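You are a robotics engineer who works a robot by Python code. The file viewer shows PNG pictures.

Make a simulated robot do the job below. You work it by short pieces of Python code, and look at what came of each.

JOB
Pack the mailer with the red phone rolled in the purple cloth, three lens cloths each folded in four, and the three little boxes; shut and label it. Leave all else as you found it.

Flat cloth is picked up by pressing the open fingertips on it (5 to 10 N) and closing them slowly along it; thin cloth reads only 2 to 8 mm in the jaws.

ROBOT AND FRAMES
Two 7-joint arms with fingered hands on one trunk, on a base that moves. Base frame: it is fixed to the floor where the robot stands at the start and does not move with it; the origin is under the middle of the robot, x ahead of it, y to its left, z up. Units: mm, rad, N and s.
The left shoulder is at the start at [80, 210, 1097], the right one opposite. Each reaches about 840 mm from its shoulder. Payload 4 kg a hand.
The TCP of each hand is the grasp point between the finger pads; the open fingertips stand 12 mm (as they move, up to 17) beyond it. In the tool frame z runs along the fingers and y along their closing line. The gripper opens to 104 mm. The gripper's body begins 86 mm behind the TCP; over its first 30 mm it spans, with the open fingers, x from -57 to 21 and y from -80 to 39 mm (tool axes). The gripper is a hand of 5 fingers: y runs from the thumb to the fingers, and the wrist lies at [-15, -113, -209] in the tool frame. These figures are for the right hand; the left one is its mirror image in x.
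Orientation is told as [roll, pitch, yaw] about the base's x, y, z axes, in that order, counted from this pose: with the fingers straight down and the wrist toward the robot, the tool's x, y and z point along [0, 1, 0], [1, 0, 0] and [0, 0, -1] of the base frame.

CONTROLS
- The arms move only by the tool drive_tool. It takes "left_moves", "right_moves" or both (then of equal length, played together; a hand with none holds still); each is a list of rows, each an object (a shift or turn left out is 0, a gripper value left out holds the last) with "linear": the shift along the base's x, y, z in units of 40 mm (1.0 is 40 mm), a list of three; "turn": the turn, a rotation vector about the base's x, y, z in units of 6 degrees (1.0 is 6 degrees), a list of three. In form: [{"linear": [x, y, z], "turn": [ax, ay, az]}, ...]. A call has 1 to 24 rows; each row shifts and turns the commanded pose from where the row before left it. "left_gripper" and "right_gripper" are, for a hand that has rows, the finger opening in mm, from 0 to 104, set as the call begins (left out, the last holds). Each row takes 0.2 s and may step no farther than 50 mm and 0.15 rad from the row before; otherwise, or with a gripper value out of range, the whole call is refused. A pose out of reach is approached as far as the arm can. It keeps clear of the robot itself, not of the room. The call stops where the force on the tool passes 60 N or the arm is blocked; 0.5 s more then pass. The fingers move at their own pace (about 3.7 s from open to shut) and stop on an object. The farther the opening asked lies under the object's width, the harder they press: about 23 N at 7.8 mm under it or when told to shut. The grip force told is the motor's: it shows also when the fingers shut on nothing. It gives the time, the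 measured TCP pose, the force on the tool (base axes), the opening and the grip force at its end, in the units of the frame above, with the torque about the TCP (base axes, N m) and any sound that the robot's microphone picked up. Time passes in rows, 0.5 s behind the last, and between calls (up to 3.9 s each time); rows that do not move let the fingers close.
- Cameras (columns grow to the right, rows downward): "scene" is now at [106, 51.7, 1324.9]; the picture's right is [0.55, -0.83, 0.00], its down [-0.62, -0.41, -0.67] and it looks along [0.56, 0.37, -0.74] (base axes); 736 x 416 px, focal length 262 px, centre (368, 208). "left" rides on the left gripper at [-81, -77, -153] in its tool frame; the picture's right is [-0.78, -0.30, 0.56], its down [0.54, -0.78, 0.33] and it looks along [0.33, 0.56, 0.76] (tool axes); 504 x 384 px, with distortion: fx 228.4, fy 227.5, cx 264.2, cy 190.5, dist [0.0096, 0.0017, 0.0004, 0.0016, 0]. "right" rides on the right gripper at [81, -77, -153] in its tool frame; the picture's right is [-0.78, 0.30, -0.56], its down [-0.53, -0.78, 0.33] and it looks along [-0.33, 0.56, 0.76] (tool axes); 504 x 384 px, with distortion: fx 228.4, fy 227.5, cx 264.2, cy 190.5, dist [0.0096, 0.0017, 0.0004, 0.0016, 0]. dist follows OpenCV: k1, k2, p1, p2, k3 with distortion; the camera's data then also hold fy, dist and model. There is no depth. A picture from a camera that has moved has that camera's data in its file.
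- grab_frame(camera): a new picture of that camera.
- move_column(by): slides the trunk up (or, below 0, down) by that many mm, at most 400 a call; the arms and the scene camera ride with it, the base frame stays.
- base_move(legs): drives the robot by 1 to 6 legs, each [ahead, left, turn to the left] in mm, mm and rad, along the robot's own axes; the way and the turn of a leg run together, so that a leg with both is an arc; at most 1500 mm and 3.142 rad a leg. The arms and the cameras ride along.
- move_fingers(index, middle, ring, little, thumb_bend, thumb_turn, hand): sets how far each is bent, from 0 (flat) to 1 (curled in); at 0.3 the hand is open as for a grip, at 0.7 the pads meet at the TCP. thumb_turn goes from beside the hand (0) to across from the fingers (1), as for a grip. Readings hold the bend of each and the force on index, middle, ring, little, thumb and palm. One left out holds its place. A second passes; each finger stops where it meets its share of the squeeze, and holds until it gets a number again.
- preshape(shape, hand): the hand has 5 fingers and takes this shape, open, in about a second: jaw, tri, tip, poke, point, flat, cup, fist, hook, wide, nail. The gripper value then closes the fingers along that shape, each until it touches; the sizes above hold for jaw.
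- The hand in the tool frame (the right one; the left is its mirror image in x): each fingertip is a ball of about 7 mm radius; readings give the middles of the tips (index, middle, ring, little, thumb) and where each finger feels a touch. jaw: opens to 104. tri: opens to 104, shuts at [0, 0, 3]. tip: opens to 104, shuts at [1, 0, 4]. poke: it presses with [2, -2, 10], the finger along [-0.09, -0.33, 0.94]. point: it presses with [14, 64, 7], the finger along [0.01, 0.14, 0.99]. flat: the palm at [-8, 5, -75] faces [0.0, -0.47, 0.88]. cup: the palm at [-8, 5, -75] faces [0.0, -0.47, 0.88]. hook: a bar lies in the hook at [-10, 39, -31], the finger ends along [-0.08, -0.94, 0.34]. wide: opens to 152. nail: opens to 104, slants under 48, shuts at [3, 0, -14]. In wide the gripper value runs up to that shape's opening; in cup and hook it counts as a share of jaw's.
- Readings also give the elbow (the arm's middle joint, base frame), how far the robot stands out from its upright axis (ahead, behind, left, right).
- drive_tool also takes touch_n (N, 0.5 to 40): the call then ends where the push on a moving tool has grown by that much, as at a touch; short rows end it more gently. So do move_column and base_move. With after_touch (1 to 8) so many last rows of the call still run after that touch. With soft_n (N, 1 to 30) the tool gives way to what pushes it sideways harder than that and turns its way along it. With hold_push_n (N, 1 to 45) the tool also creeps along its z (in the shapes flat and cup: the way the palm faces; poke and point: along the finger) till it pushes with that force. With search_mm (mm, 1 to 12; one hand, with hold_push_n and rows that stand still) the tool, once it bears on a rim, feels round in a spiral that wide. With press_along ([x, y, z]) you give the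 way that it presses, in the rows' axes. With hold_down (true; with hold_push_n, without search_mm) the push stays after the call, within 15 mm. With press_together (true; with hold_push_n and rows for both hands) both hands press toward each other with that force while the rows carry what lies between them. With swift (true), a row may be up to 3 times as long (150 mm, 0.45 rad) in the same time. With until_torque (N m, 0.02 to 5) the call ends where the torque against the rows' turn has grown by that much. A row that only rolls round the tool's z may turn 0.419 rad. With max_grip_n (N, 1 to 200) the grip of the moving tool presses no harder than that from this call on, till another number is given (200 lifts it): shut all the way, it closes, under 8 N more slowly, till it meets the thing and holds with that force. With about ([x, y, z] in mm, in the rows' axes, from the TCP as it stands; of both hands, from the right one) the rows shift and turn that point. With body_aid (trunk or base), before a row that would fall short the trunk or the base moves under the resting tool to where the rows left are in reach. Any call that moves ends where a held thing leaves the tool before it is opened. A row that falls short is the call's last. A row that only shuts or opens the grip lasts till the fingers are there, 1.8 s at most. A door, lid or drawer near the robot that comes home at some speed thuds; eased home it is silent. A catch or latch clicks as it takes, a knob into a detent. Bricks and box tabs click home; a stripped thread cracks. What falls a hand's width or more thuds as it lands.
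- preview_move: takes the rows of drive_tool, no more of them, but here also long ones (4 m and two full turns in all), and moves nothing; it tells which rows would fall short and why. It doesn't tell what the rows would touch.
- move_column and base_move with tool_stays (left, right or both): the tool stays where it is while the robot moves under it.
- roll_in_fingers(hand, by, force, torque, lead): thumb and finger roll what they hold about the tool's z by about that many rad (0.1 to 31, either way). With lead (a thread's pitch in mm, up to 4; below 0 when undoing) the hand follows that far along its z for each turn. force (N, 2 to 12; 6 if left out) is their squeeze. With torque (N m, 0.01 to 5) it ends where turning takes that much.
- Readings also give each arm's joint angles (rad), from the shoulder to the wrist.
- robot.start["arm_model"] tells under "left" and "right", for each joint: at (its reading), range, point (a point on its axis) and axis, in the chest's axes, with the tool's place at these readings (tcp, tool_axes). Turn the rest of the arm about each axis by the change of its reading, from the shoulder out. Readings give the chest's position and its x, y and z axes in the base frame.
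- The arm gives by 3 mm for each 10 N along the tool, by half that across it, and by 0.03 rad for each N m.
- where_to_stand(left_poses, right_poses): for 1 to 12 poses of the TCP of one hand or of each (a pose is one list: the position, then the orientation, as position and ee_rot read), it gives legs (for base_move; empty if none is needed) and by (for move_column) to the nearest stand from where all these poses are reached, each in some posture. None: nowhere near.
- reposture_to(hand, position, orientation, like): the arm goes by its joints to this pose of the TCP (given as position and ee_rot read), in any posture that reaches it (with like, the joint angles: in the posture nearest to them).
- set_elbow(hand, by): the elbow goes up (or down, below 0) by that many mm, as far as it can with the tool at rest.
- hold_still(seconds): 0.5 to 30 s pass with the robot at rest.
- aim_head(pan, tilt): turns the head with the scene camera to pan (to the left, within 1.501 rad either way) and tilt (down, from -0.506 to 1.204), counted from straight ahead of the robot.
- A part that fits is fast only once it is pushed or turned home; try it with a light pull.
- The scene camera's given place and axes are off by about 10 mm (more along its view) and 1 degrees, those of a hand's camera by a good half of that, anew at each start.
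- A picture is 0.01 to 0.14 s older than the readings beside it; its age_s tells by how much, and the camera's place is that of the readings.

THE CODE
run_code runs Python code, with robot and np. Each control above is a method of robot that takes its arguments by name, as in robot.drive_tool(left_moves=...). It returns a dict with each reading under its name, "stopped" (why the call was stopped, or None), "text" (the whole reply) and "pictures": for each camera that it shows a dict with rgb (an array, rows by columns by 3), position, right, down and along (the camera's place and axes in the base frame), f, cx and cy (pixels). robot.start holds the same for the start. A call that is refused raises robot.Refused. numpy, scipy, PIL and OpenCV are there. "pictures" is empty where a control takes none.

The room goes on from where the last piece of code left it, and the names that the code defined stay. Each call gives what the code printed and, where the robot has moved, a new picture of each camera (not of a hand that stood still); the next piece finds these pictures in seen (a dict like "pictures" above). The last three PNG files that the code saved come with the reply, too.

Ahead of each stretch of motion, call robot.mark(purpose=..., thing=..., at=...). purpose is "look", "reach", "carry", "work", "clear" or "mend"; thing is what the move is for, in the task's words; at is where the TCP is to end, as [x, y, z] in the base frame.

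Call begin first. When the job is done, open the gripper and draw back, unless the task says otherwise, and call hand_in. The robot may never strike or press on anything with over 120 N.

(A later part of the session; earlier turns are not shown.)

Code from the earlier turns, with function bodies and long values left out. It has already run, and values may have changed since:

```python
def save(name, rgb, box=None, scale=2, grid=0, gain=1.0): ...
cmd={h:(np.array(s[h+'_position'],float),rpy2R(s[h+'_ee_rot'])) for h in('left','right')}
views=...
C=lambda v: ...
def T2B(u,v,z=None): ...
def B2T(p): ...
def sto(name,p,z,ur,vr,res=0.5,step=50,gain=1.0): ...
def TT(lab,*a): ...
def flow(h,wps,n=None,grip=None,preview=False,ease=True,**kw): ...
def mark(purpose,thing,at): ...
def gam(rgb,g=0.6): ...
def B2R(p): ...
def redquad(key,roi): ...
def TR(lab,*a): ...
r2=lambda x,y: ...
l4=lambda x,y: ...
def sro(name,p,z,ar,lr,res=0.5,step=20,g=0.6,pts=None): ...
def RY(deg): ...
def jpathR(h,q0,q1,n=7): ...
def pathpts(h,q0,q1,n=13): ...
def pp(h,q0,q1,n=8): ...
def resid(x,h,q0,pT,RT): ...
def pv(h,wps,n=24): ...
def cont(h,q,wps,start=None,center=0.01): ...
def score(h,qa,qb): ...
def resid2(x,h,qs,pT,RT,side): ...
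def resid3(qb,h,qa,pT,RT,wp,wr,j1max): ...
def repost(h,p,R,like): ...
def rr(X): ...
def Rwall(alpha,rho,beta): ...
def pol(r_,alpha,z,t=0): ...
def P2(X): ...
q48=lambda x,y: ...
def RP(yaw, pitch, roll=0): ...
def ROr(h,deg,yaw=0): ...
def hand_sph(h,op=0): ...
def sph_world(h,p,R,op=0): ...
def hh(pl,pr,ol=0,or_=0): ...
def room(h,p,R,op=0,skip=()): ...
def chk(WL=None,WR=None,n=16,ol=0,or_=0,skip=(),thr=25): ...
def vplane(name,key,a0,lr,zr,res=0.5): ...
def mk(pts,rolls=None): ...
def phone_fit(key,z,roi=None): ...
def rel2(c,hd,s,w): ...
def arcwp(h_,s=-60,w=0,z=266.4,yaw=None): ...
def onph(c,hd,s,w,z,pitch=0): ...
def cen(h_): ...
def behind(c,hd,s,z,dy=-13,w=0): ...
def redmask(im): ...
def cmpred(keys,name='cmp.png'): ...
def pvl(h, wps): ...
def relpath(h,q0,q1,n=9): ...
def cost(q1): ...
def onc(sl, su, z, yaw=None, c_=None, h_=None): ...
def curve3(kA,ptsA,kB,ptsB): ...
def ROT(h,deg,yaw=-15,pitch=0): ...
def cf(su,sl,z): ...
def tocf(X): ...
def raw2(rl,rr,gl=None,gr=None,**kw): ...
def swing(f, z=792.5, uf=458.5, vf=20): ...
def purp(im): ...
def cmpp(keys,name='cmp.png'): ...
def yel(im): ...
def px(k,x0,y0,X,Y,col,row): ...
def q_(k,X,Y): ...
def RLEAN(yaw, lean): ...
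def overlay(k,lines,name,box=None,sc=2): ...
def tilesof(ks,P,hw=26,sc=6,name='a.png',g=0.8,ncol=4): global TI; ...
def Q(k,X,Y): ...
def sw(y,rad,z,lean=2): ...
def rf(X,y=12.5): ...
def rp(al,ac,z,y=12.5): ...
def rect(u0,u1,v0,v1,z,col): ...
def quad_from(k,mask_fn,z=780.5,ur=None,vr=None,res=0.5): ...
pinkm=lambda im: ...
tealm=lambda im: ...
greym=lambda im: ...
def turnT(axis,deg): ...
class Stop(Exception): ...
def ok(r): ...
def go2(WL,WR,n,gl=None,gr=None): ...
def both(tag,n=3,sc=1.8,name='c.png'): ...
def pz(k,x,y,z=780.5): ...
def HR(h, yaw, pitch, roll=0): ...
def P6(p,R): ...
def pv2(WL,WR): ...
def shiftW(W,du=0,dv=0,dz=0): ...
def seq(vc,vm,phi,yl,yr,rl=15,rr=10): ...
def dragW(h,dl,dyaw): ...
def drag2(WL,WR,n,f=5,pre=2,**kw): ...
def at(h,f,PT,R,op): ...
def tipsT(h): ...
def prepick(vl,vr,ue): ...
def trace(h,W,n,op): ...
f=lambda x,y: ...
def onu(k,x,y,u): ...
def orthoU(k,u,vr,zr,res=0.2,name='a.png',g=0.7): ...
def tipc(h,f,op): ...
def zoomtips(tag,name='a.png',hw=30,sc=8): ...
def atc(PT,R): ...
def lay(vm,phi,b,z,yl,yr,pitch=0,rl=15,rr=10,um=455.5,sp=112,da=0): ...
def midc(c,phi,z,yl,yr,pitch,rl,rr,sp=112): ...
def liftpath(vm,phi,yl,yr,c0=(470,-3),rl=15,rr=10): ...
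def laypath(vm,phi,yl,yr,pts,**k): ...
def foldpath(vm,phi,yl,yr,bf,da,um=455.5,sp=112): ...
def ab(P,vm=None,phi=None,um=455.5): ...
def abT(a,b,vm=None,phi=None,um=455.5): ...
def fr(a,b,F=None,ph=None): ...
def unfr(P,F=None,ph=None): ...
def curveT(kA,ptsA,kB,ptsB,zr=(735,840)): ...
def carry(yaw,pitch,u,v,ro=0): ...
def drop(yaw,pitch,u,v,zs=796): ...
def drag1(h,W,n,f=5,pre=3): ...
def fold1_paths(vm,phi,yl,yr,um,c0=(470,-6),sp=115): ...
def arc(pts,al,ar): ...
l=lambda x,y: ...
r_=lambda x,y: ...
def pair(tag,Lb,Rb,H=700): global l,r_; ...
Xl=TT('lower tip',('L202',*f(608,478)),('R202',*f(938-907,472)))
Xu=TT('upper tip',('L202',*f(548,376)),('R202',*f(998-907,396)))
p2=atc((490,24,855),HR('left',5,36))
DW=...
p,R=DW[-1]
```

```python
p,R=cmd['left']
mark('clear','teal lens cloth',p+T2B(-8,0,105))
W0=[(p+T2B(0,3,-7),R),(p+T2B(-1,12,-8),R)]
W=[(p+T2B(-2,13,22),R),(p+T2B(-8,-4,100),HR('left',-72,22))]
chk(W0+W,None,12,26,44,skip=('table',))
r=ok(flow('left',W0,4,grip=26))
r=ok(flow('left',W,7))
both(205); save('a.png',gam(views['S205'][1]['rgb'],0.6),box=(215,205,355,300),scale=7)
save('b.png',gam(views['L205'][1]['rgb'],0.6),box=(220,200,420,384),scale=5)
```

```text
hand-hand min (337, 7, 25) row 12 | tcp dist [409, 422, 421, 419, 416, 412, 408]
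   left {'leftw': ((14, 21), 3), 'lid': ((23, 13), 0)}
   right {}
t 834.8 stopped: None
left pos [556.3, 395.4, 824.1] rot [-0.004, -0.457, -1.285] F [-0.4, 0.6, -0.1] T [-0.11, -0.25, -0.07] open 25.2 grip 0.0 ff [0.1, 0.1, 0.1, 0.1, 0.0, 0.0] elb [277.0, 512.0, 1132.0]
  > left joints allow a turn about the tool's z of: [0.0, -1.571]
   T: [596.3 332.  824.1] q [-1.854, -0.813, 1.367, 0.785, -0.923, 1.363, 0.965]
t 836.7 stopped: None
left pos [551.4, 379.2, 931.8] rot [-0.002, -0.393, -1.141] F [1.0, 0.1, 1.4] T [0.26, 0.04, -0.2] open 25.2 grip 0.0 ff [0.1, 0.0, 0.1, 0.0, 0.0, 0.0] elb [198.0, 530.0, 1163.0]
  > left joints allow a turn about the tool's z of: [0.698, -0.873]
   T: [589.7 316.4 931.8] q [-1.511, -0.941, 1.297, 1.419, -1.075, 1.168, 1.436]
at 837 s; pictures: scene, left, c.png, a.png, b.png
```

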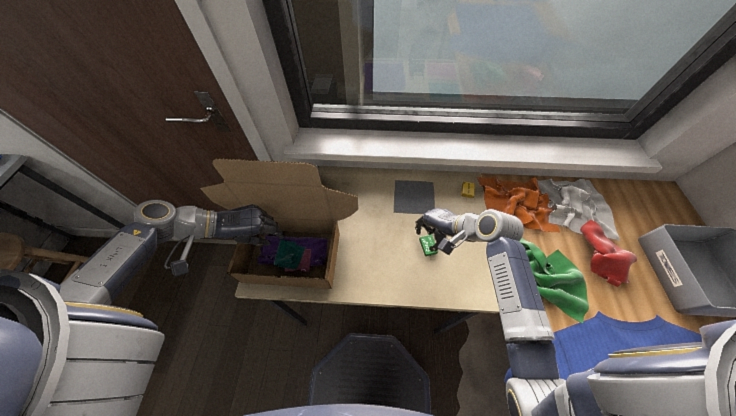

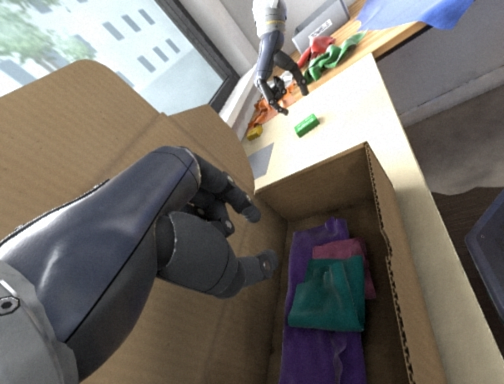

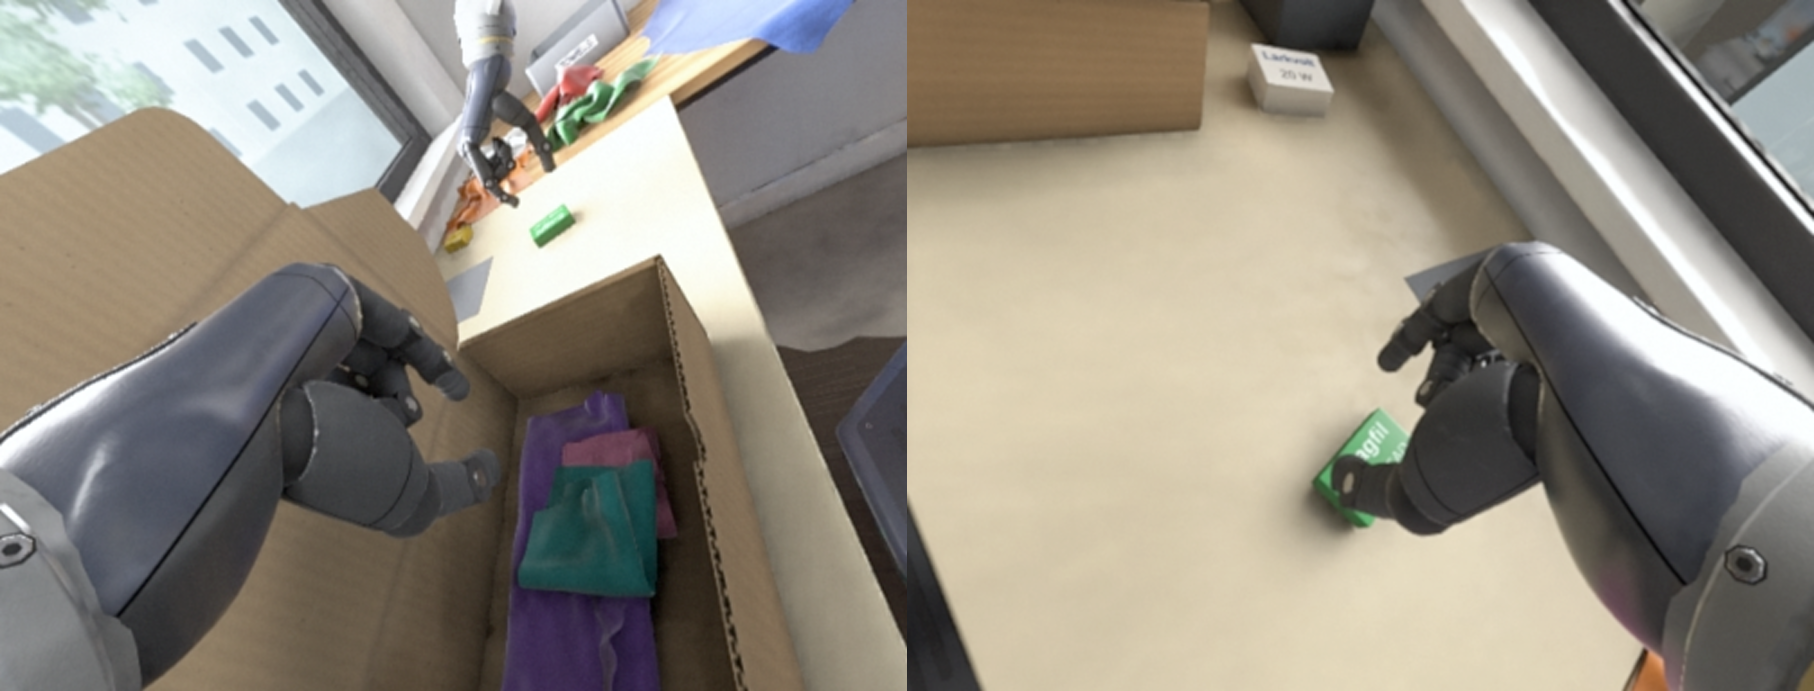

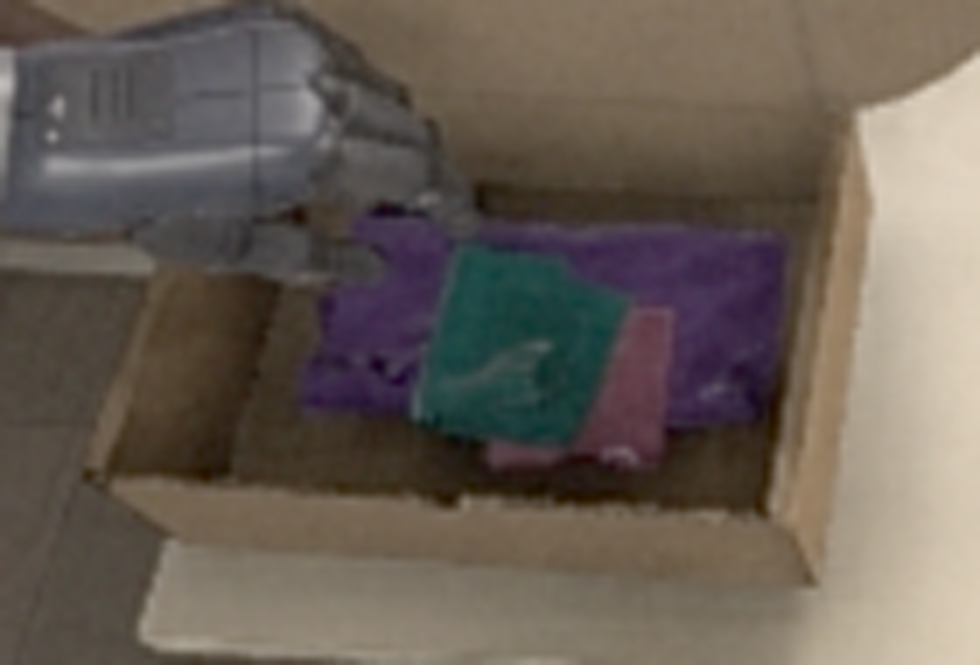

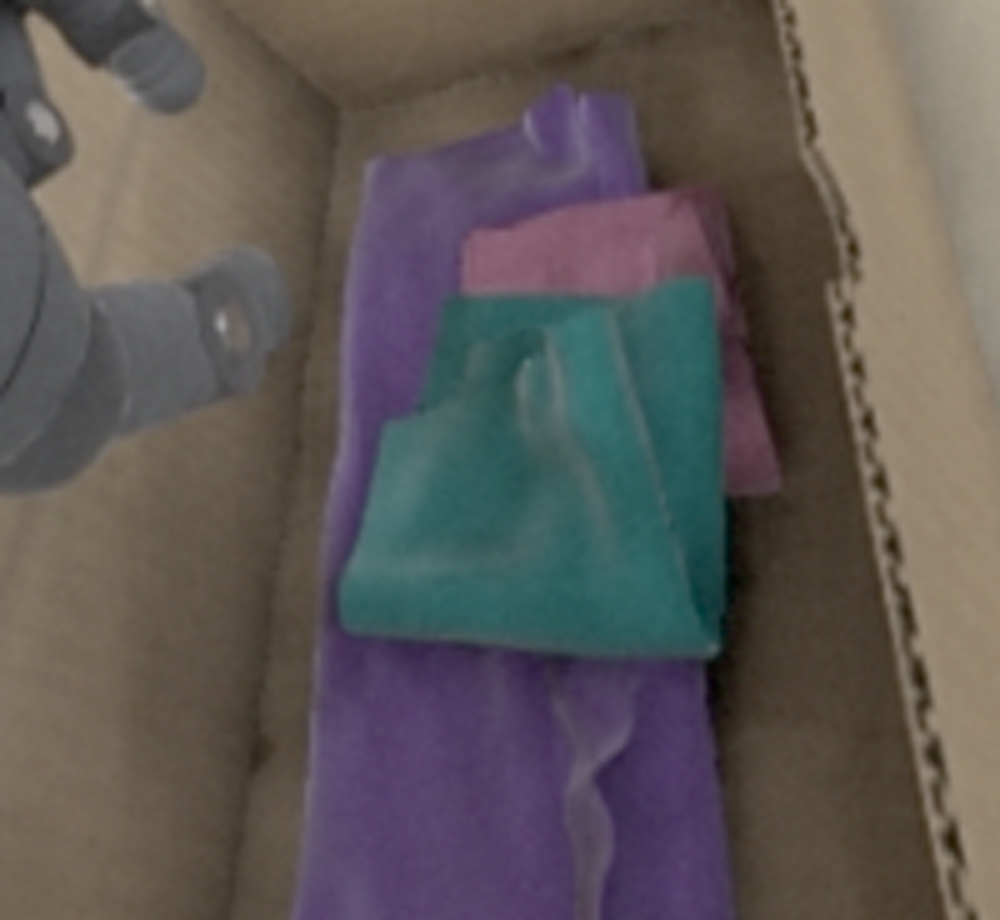

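```python
both(206,n=8)
p=dict(C('L206')); 
sto('a.png',C('L206'),806,(530,680),(220,370),0.17,20,gain=2.0)
save('b.png',gam(views['L206'][1]['rgb'],0.55),box=(275,225,385,345),scale=8)
```

```text
at 837 s; pictures: c.png, a.png, b.png
```

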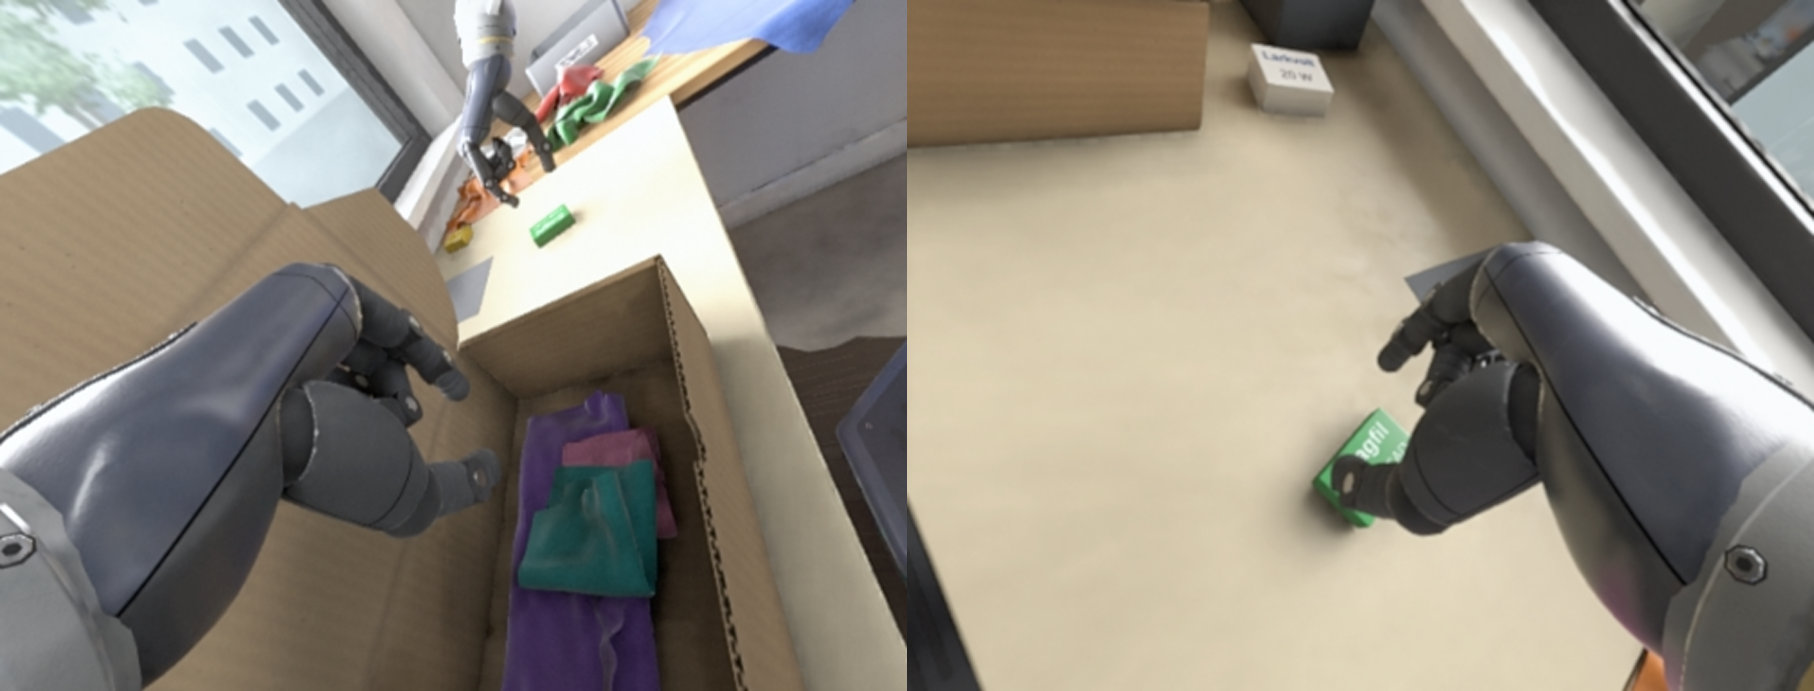

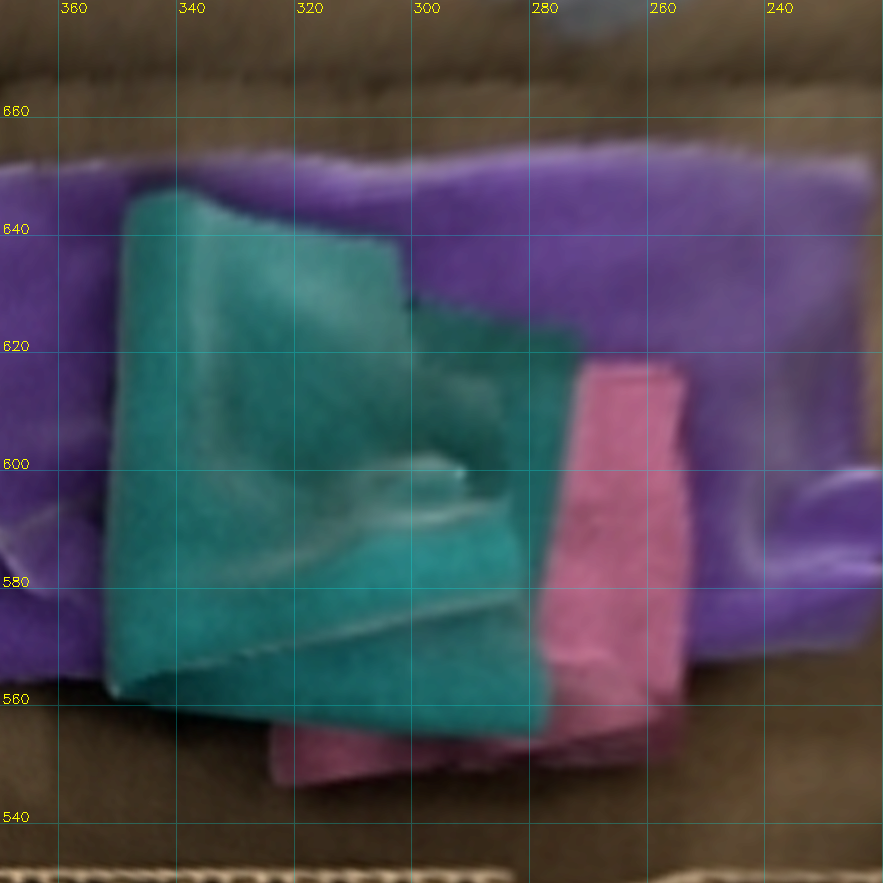

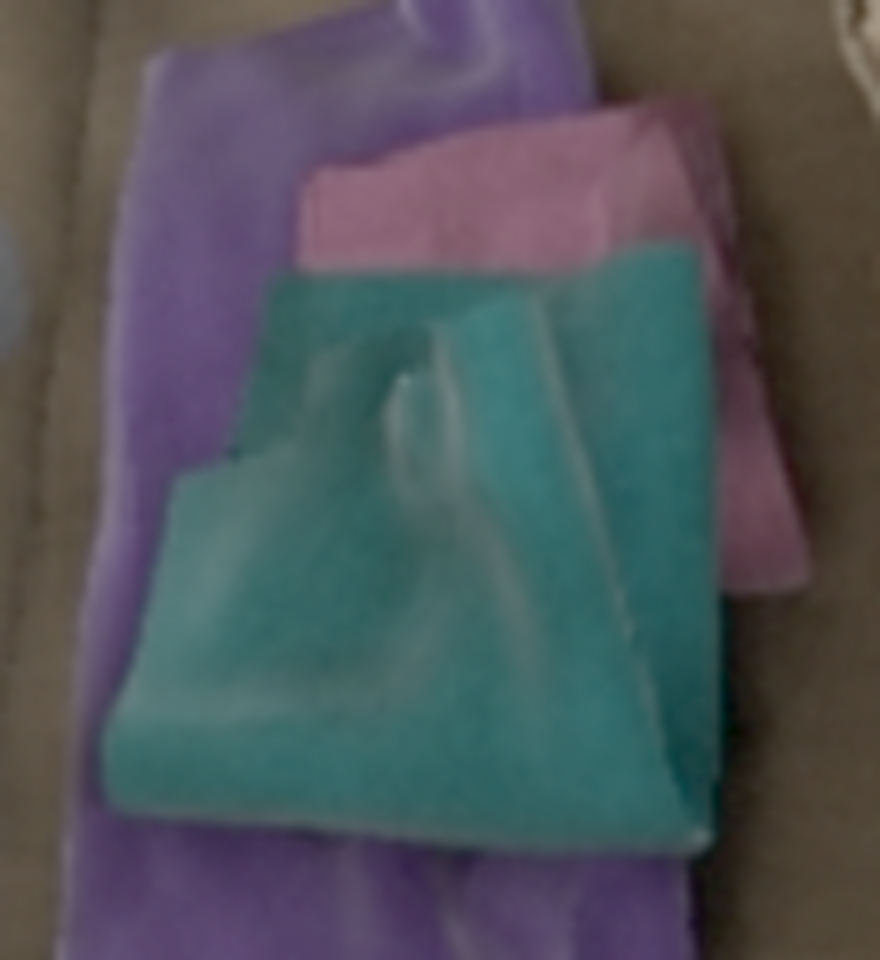

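```python
Rn=HR('left',-76,20); op=26
W=[at('left','thumb',(606,318,880),HR('left',-74,21),op),at('left','thumb',(612,308,846),Rn,op)]
chk(W+[at('left','thumb',(612,306,815),Rn,op),at('left','thumb',(586,290,815),Rn,op)],None,14,op,44,skip=('table',))
if flow('left',W,6,preview=True):
    mark('mend','teal lens cloth',W[-1][0])
    r=ok(flow('left',W,6)); both(207,n=6)
    save('b.png',gam(views['L207'][1]['rgb'],0.55),box=(225,200,385,350),scale=6)
    save('a.png',gam(views['L206'][1]['rgb'],0.55),box=(275,225,385,345),scale=8)
```

```text
hand-hand min (288, 7, 6) row 14 | tcp dist [408, 400, 390, 382, 376, 377, 371, 364]
   left {'back': ((4, 12), 9), 'lid': ((2, 13), 7)}
   right {}
6 rows, max step 18 mm 0.018 rad: every row is in reach
t 838.4 stopped: None
left pos [581.5, 356.8, 857.0] rot [-0.005, -0.354, -1.215] F [-0.3, 1.8, 2.1] T [-0.02, -0.1, -0.15] open 25.2 grip 0.1 ff [0.1, 0.1, 0.0, 0.0, 0.0, 0.0] elb [257.0, 516.0, 1136.0]
  > left joints allow a turn about the tool's z of: [0.175, -0.873]
   T: [617.1 290.8 857. ] q [-1.763, -0.829, 1.333, 1.14, -1.098, 1.134, 1.293]
at 838 s; pictures: scene, left, c.png, b.png, a.png
```

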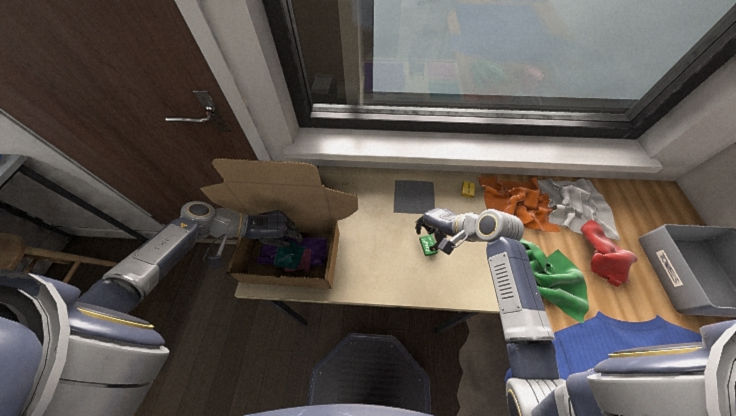

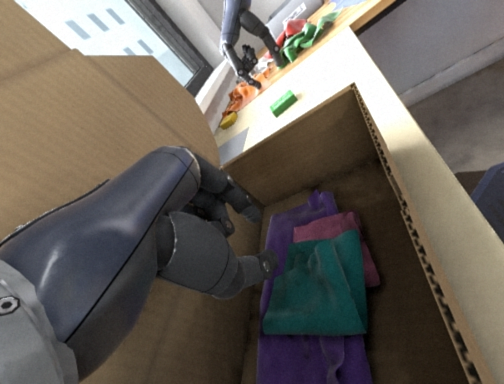

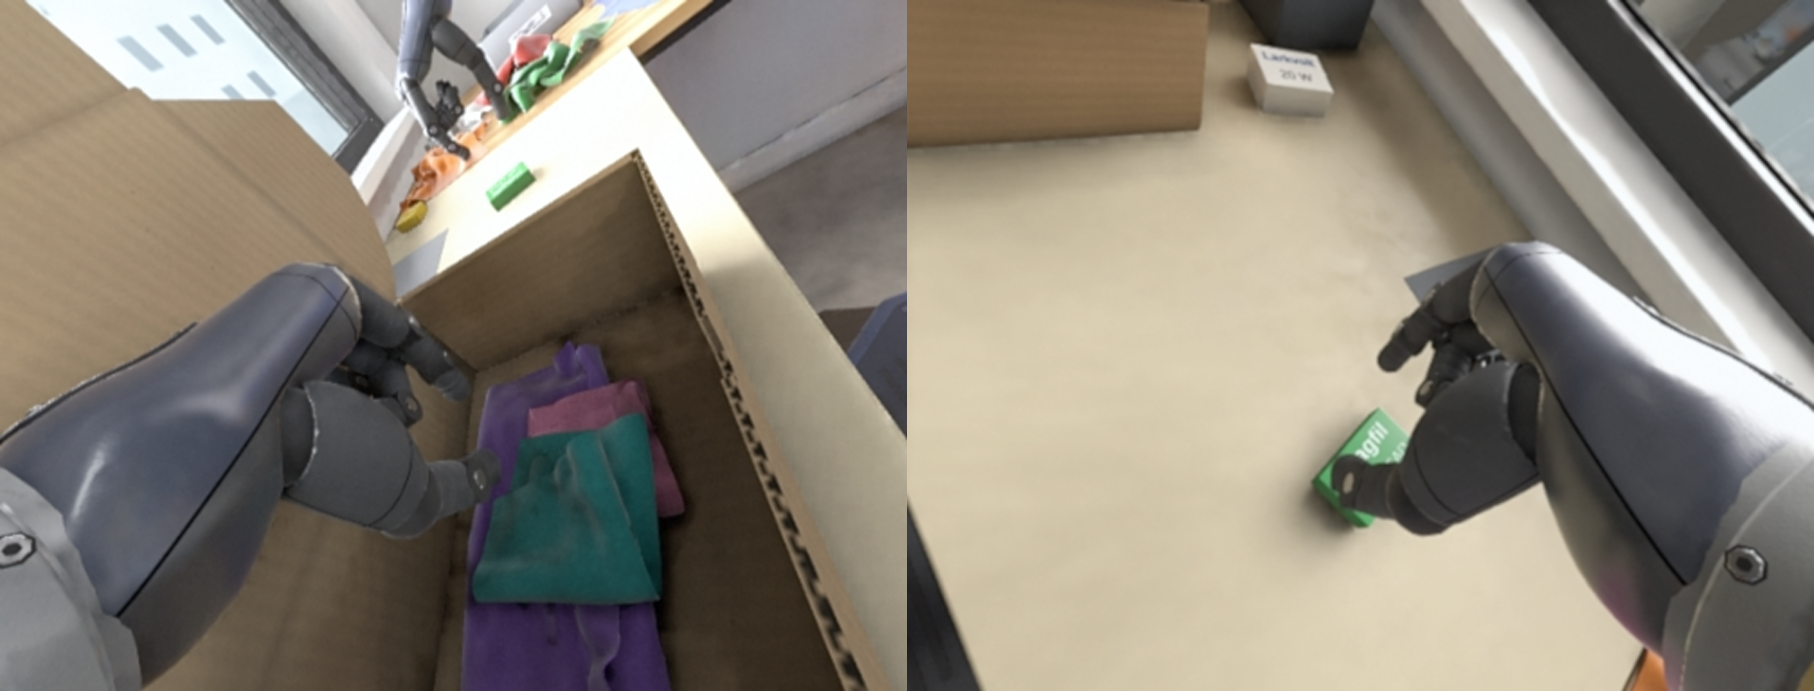

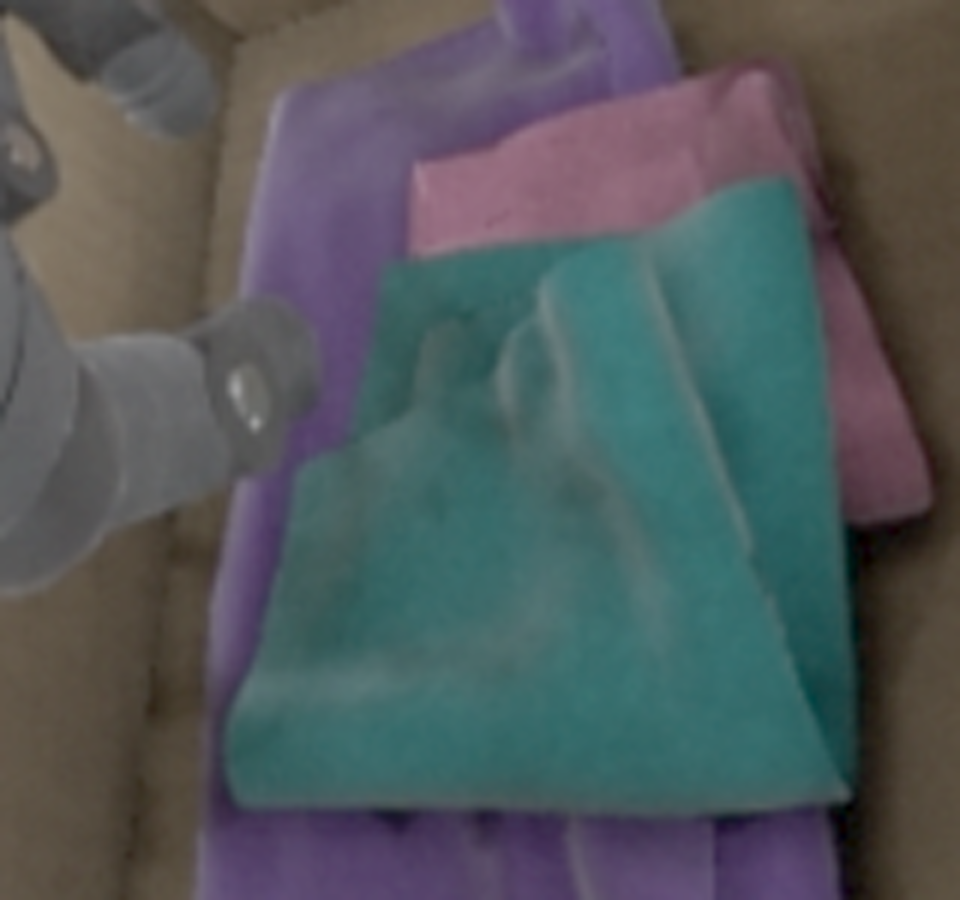

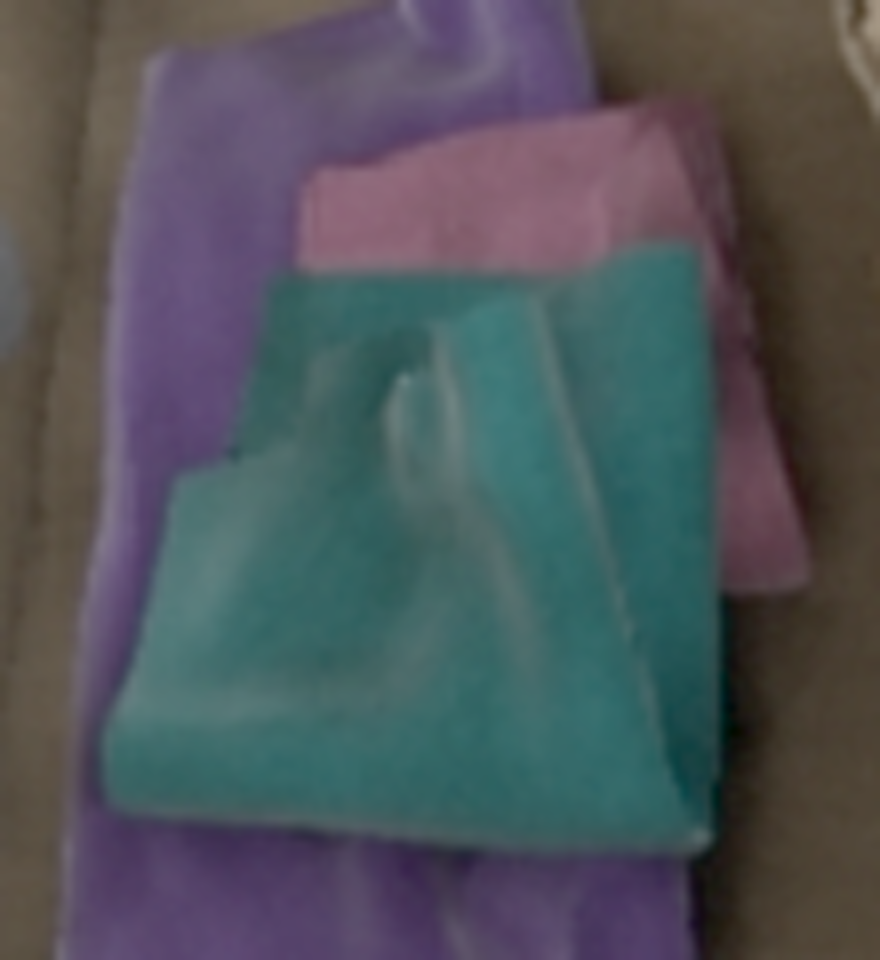

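```python
A=lambda x,y:('L206',275+(x+.5)/8-.5,225+(y+.5)/8-.5); Bv=lambda x,y:('L207',225+(x+.5)/6-.5,200+(y+.5)/6-.5)
for lab,a,b in (('top free',(175,475),(298,465)),('bottom free',(275,275),(385,267)),('third corner',(318,348),(440,320)),('tube end',(535,290),(645,245)),('tube left',(436,325),(545,283)),('wrinkle',(405,378),(520,335)),('lower crease end',(695,245),(790,180)),('pivot',(707,845),(848,795)),('fold left',(112,805),(238,803)),('pink corner',(305,180),(415,165))):
    TT(lab,A(*a),Bv(*b))
```

```text
top free [637.  303.6 808.7] [0.1, 0.1]
bottom free [622.3 272.2 807.1] [0.5, 0.5]
third corner [607.6 290.1 815.7] [0.7, 0.7]
tube end [576.  284.1 811.2] [0.3, 0.3]
tube left [586.6 292.1 820.9] [0.0, 0.0]
wrinkle [588.8 301.2 825. ] [0.3, 0.3]
lower crease end [554.3 280.  810. ] [0.4, 0.4]
pivot [572.8 344.3 778.1] [0.1, 0.1]
fold left [639.8 350.  813.3] [0.1, 0.1]
pink corner [609.1 264.1 819.4] [0.2, 0.2]
at 838 s; pictures: none, as the robot has not moved
```

```python
Rn=HR('left',-82,20); op=26
W=[at('left','thumb',(610,310,828),HR('left',-80,20),op),at('left','thumb',(609,310,816.5),Rn,op),at('left','thumb',(598,301,816),Rn,op),at('left','thumb',(585,293,816),Rn,op)]
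chk(W,None,12,op,44,skip=('table',))
if flow('left',W,9,preview=True):
    mark('mend','teal lens cloth',W[-1][0])
    r=ok(flow('left',W,9)); both(208,n=6); print(tipsT('left'))
    save('b.png',gam(views['L208'][1]['rgb'],0.55),box=(190,170,390,350),scale=5)
    sto('a.png',C('L208'),809,(530,680),(220,370),0.17,20,gain=2.0)
```

```text
hand-hand min (290, 13, 6) row 11 | tcp dist [376, 378, 379, 381, 375, 369, 366]
   left {'back': ((8, 12), 3), 'lid': ((2, 13), 0)}
   right {}
9 rows, max step 9 mm 0.025 rad: every row is in reach
t 840.6 stopped: None
left pos [554.4, 338.2, 827.2] rot [-0.002, -0.352, -1.319] F [0.7, -0.4, 0.3] T [0.11, -0.1, -0.01] open 25.2 grip 0.1 ff [0.0, 0.1, 0.1, 0.1, 0.1, 0.0] elb [249.0, 482.0, 1104.0]
  > left joints allow a turn about the tool's z of: [0.175, -1.396]
   T: [588.2 275.3 827.2] q [-1.735, -0.679, 1.429, 1.091, -1.307, 1.265, 1.222]
(array([590.5, 256. , 831. ]), array([585.6, 293.7, 817.4]))
at 841 s; pictures: scene, left, c.png, b.png, a.png
```

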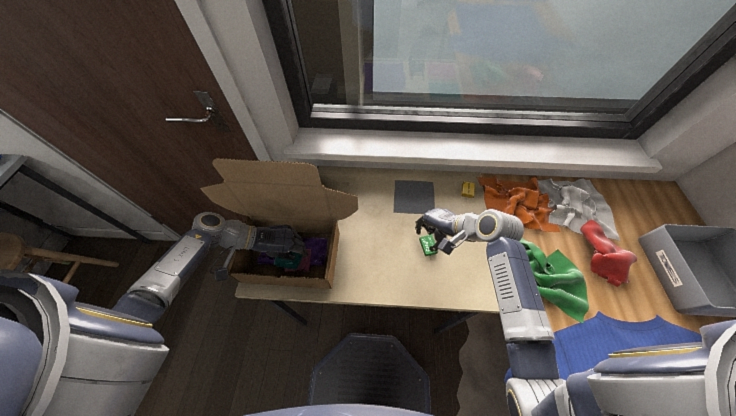

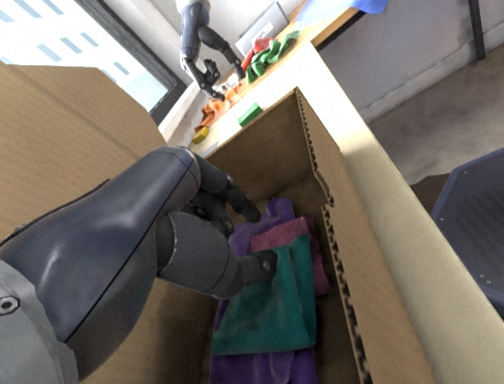

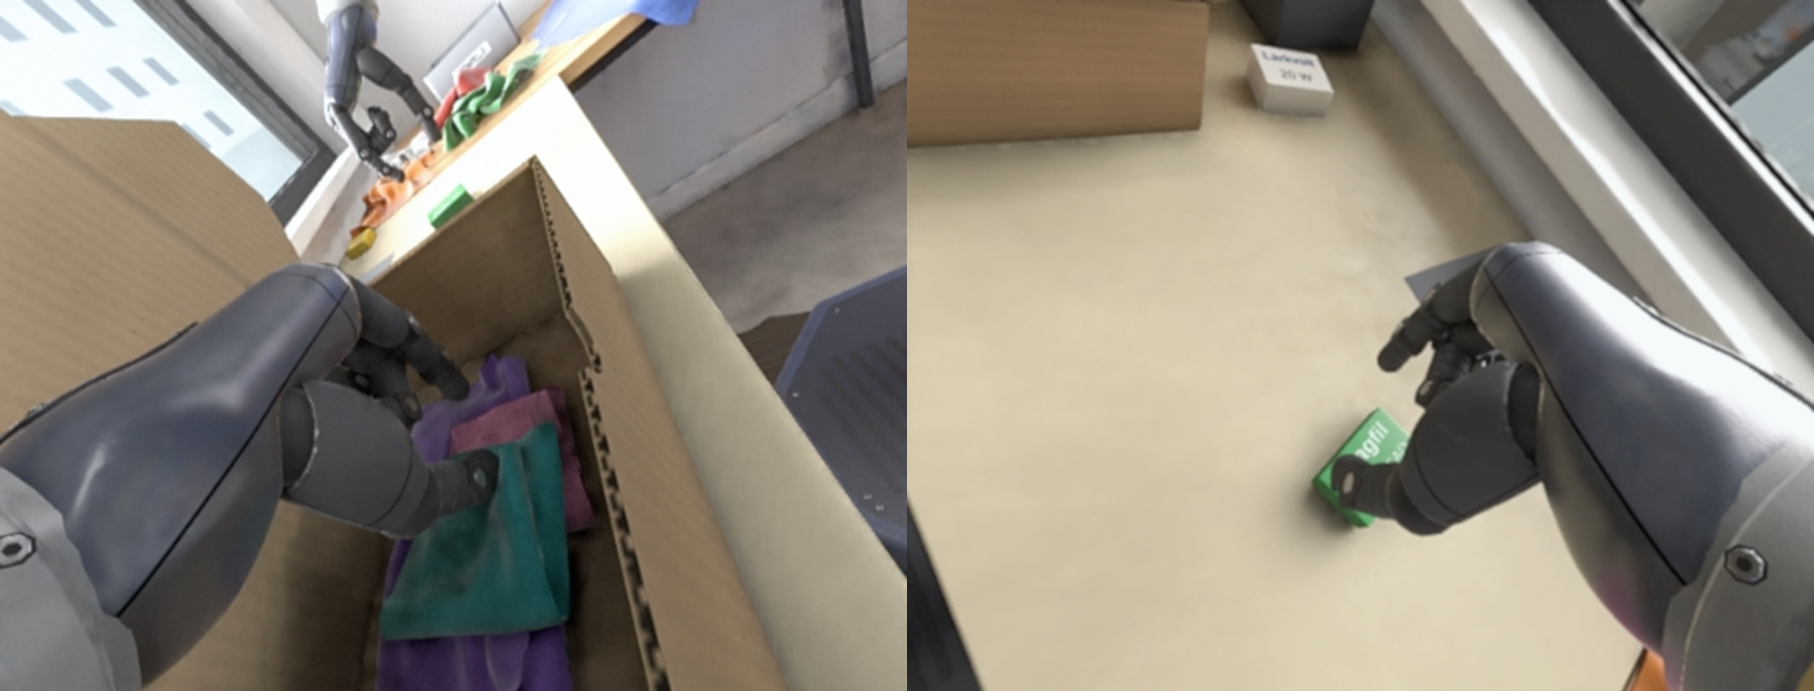

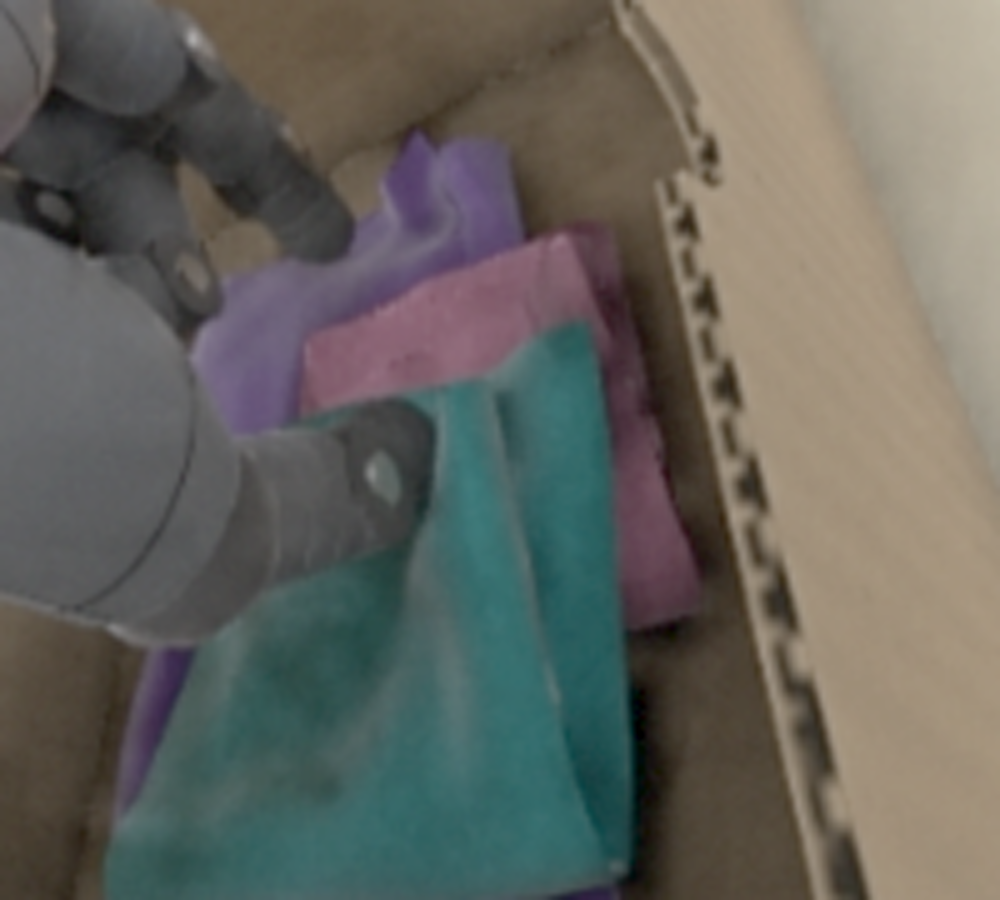

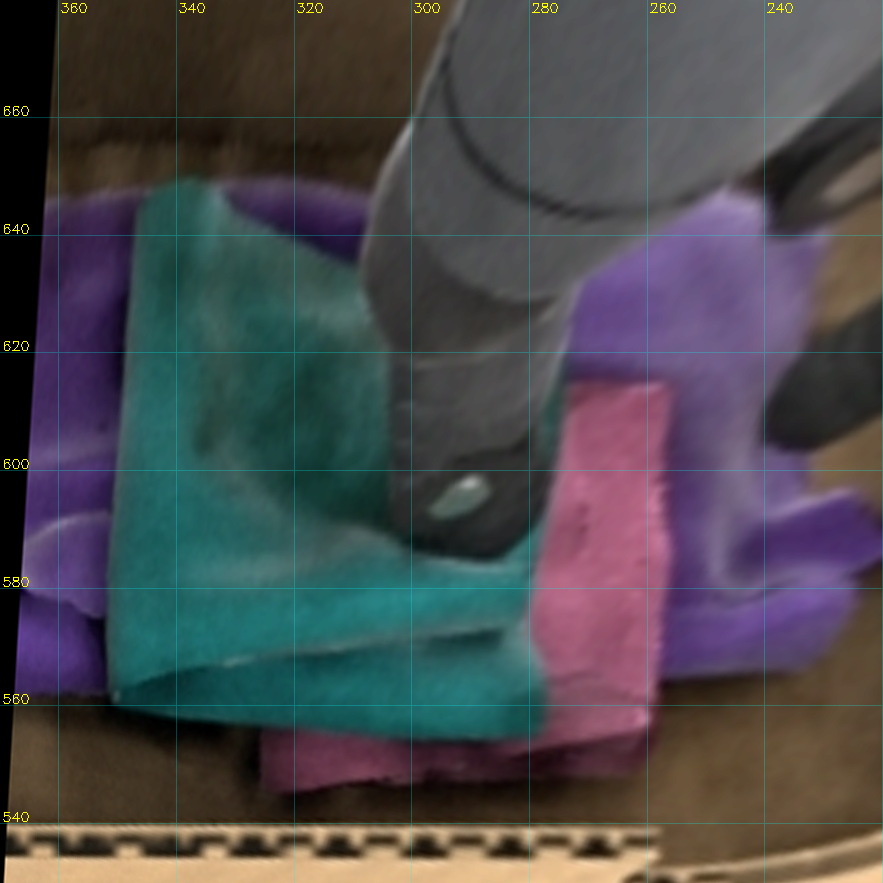

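```python
W=[at('left','thumb',(572,287,815),Rn,op)]
chk(W,None,4,op,44,skip=('table',))
if flow('left',W,4,preview=True):
    r=ok(flow('left',W,4)); both(209,n=6); print(tipsT('left'))
    save('b.png',gam(views['L209'][1]['rgb'],0.55),box=(170,190,370,370),scale=5)
    sto('a.png',C('L209'),809,(530,680),(220,370),0.17,20,gain=2.0)
```

```text
hand-hand min (285, 13, 6) row 4 | tcp dist [366, 364, 363]
   left {}
   right {}
4 rows, max step 5 mm 0.000 rad: every row is in reach
t 841.6 stopped: None
left pos [541.9, 330.9, 826.5] rot [-0.003, -0.352, -1.318] F [0.3, -0.5, 1.8] T [0.25, -0.22, -0.06] open 25.2 grip 0.0 ff [0.0, 0.0, 0.0, 0.0, 0.1, 0.1] elb [236.0, 479.0, 1102.0]
  > left joints allow a turn about the tool's z of: [0.349, -1.396]
   T: [574.9 269.4 826.5] q [-1.663, -0.665, 1.375, 1.143, -1.328, 1.255, 1.232]
(array([577.3, 250.1, 830.3]), array([572.4, 287.8, 816.7]))
at 842 s; pictures: scene, left, c.png, b.png, a.png
```

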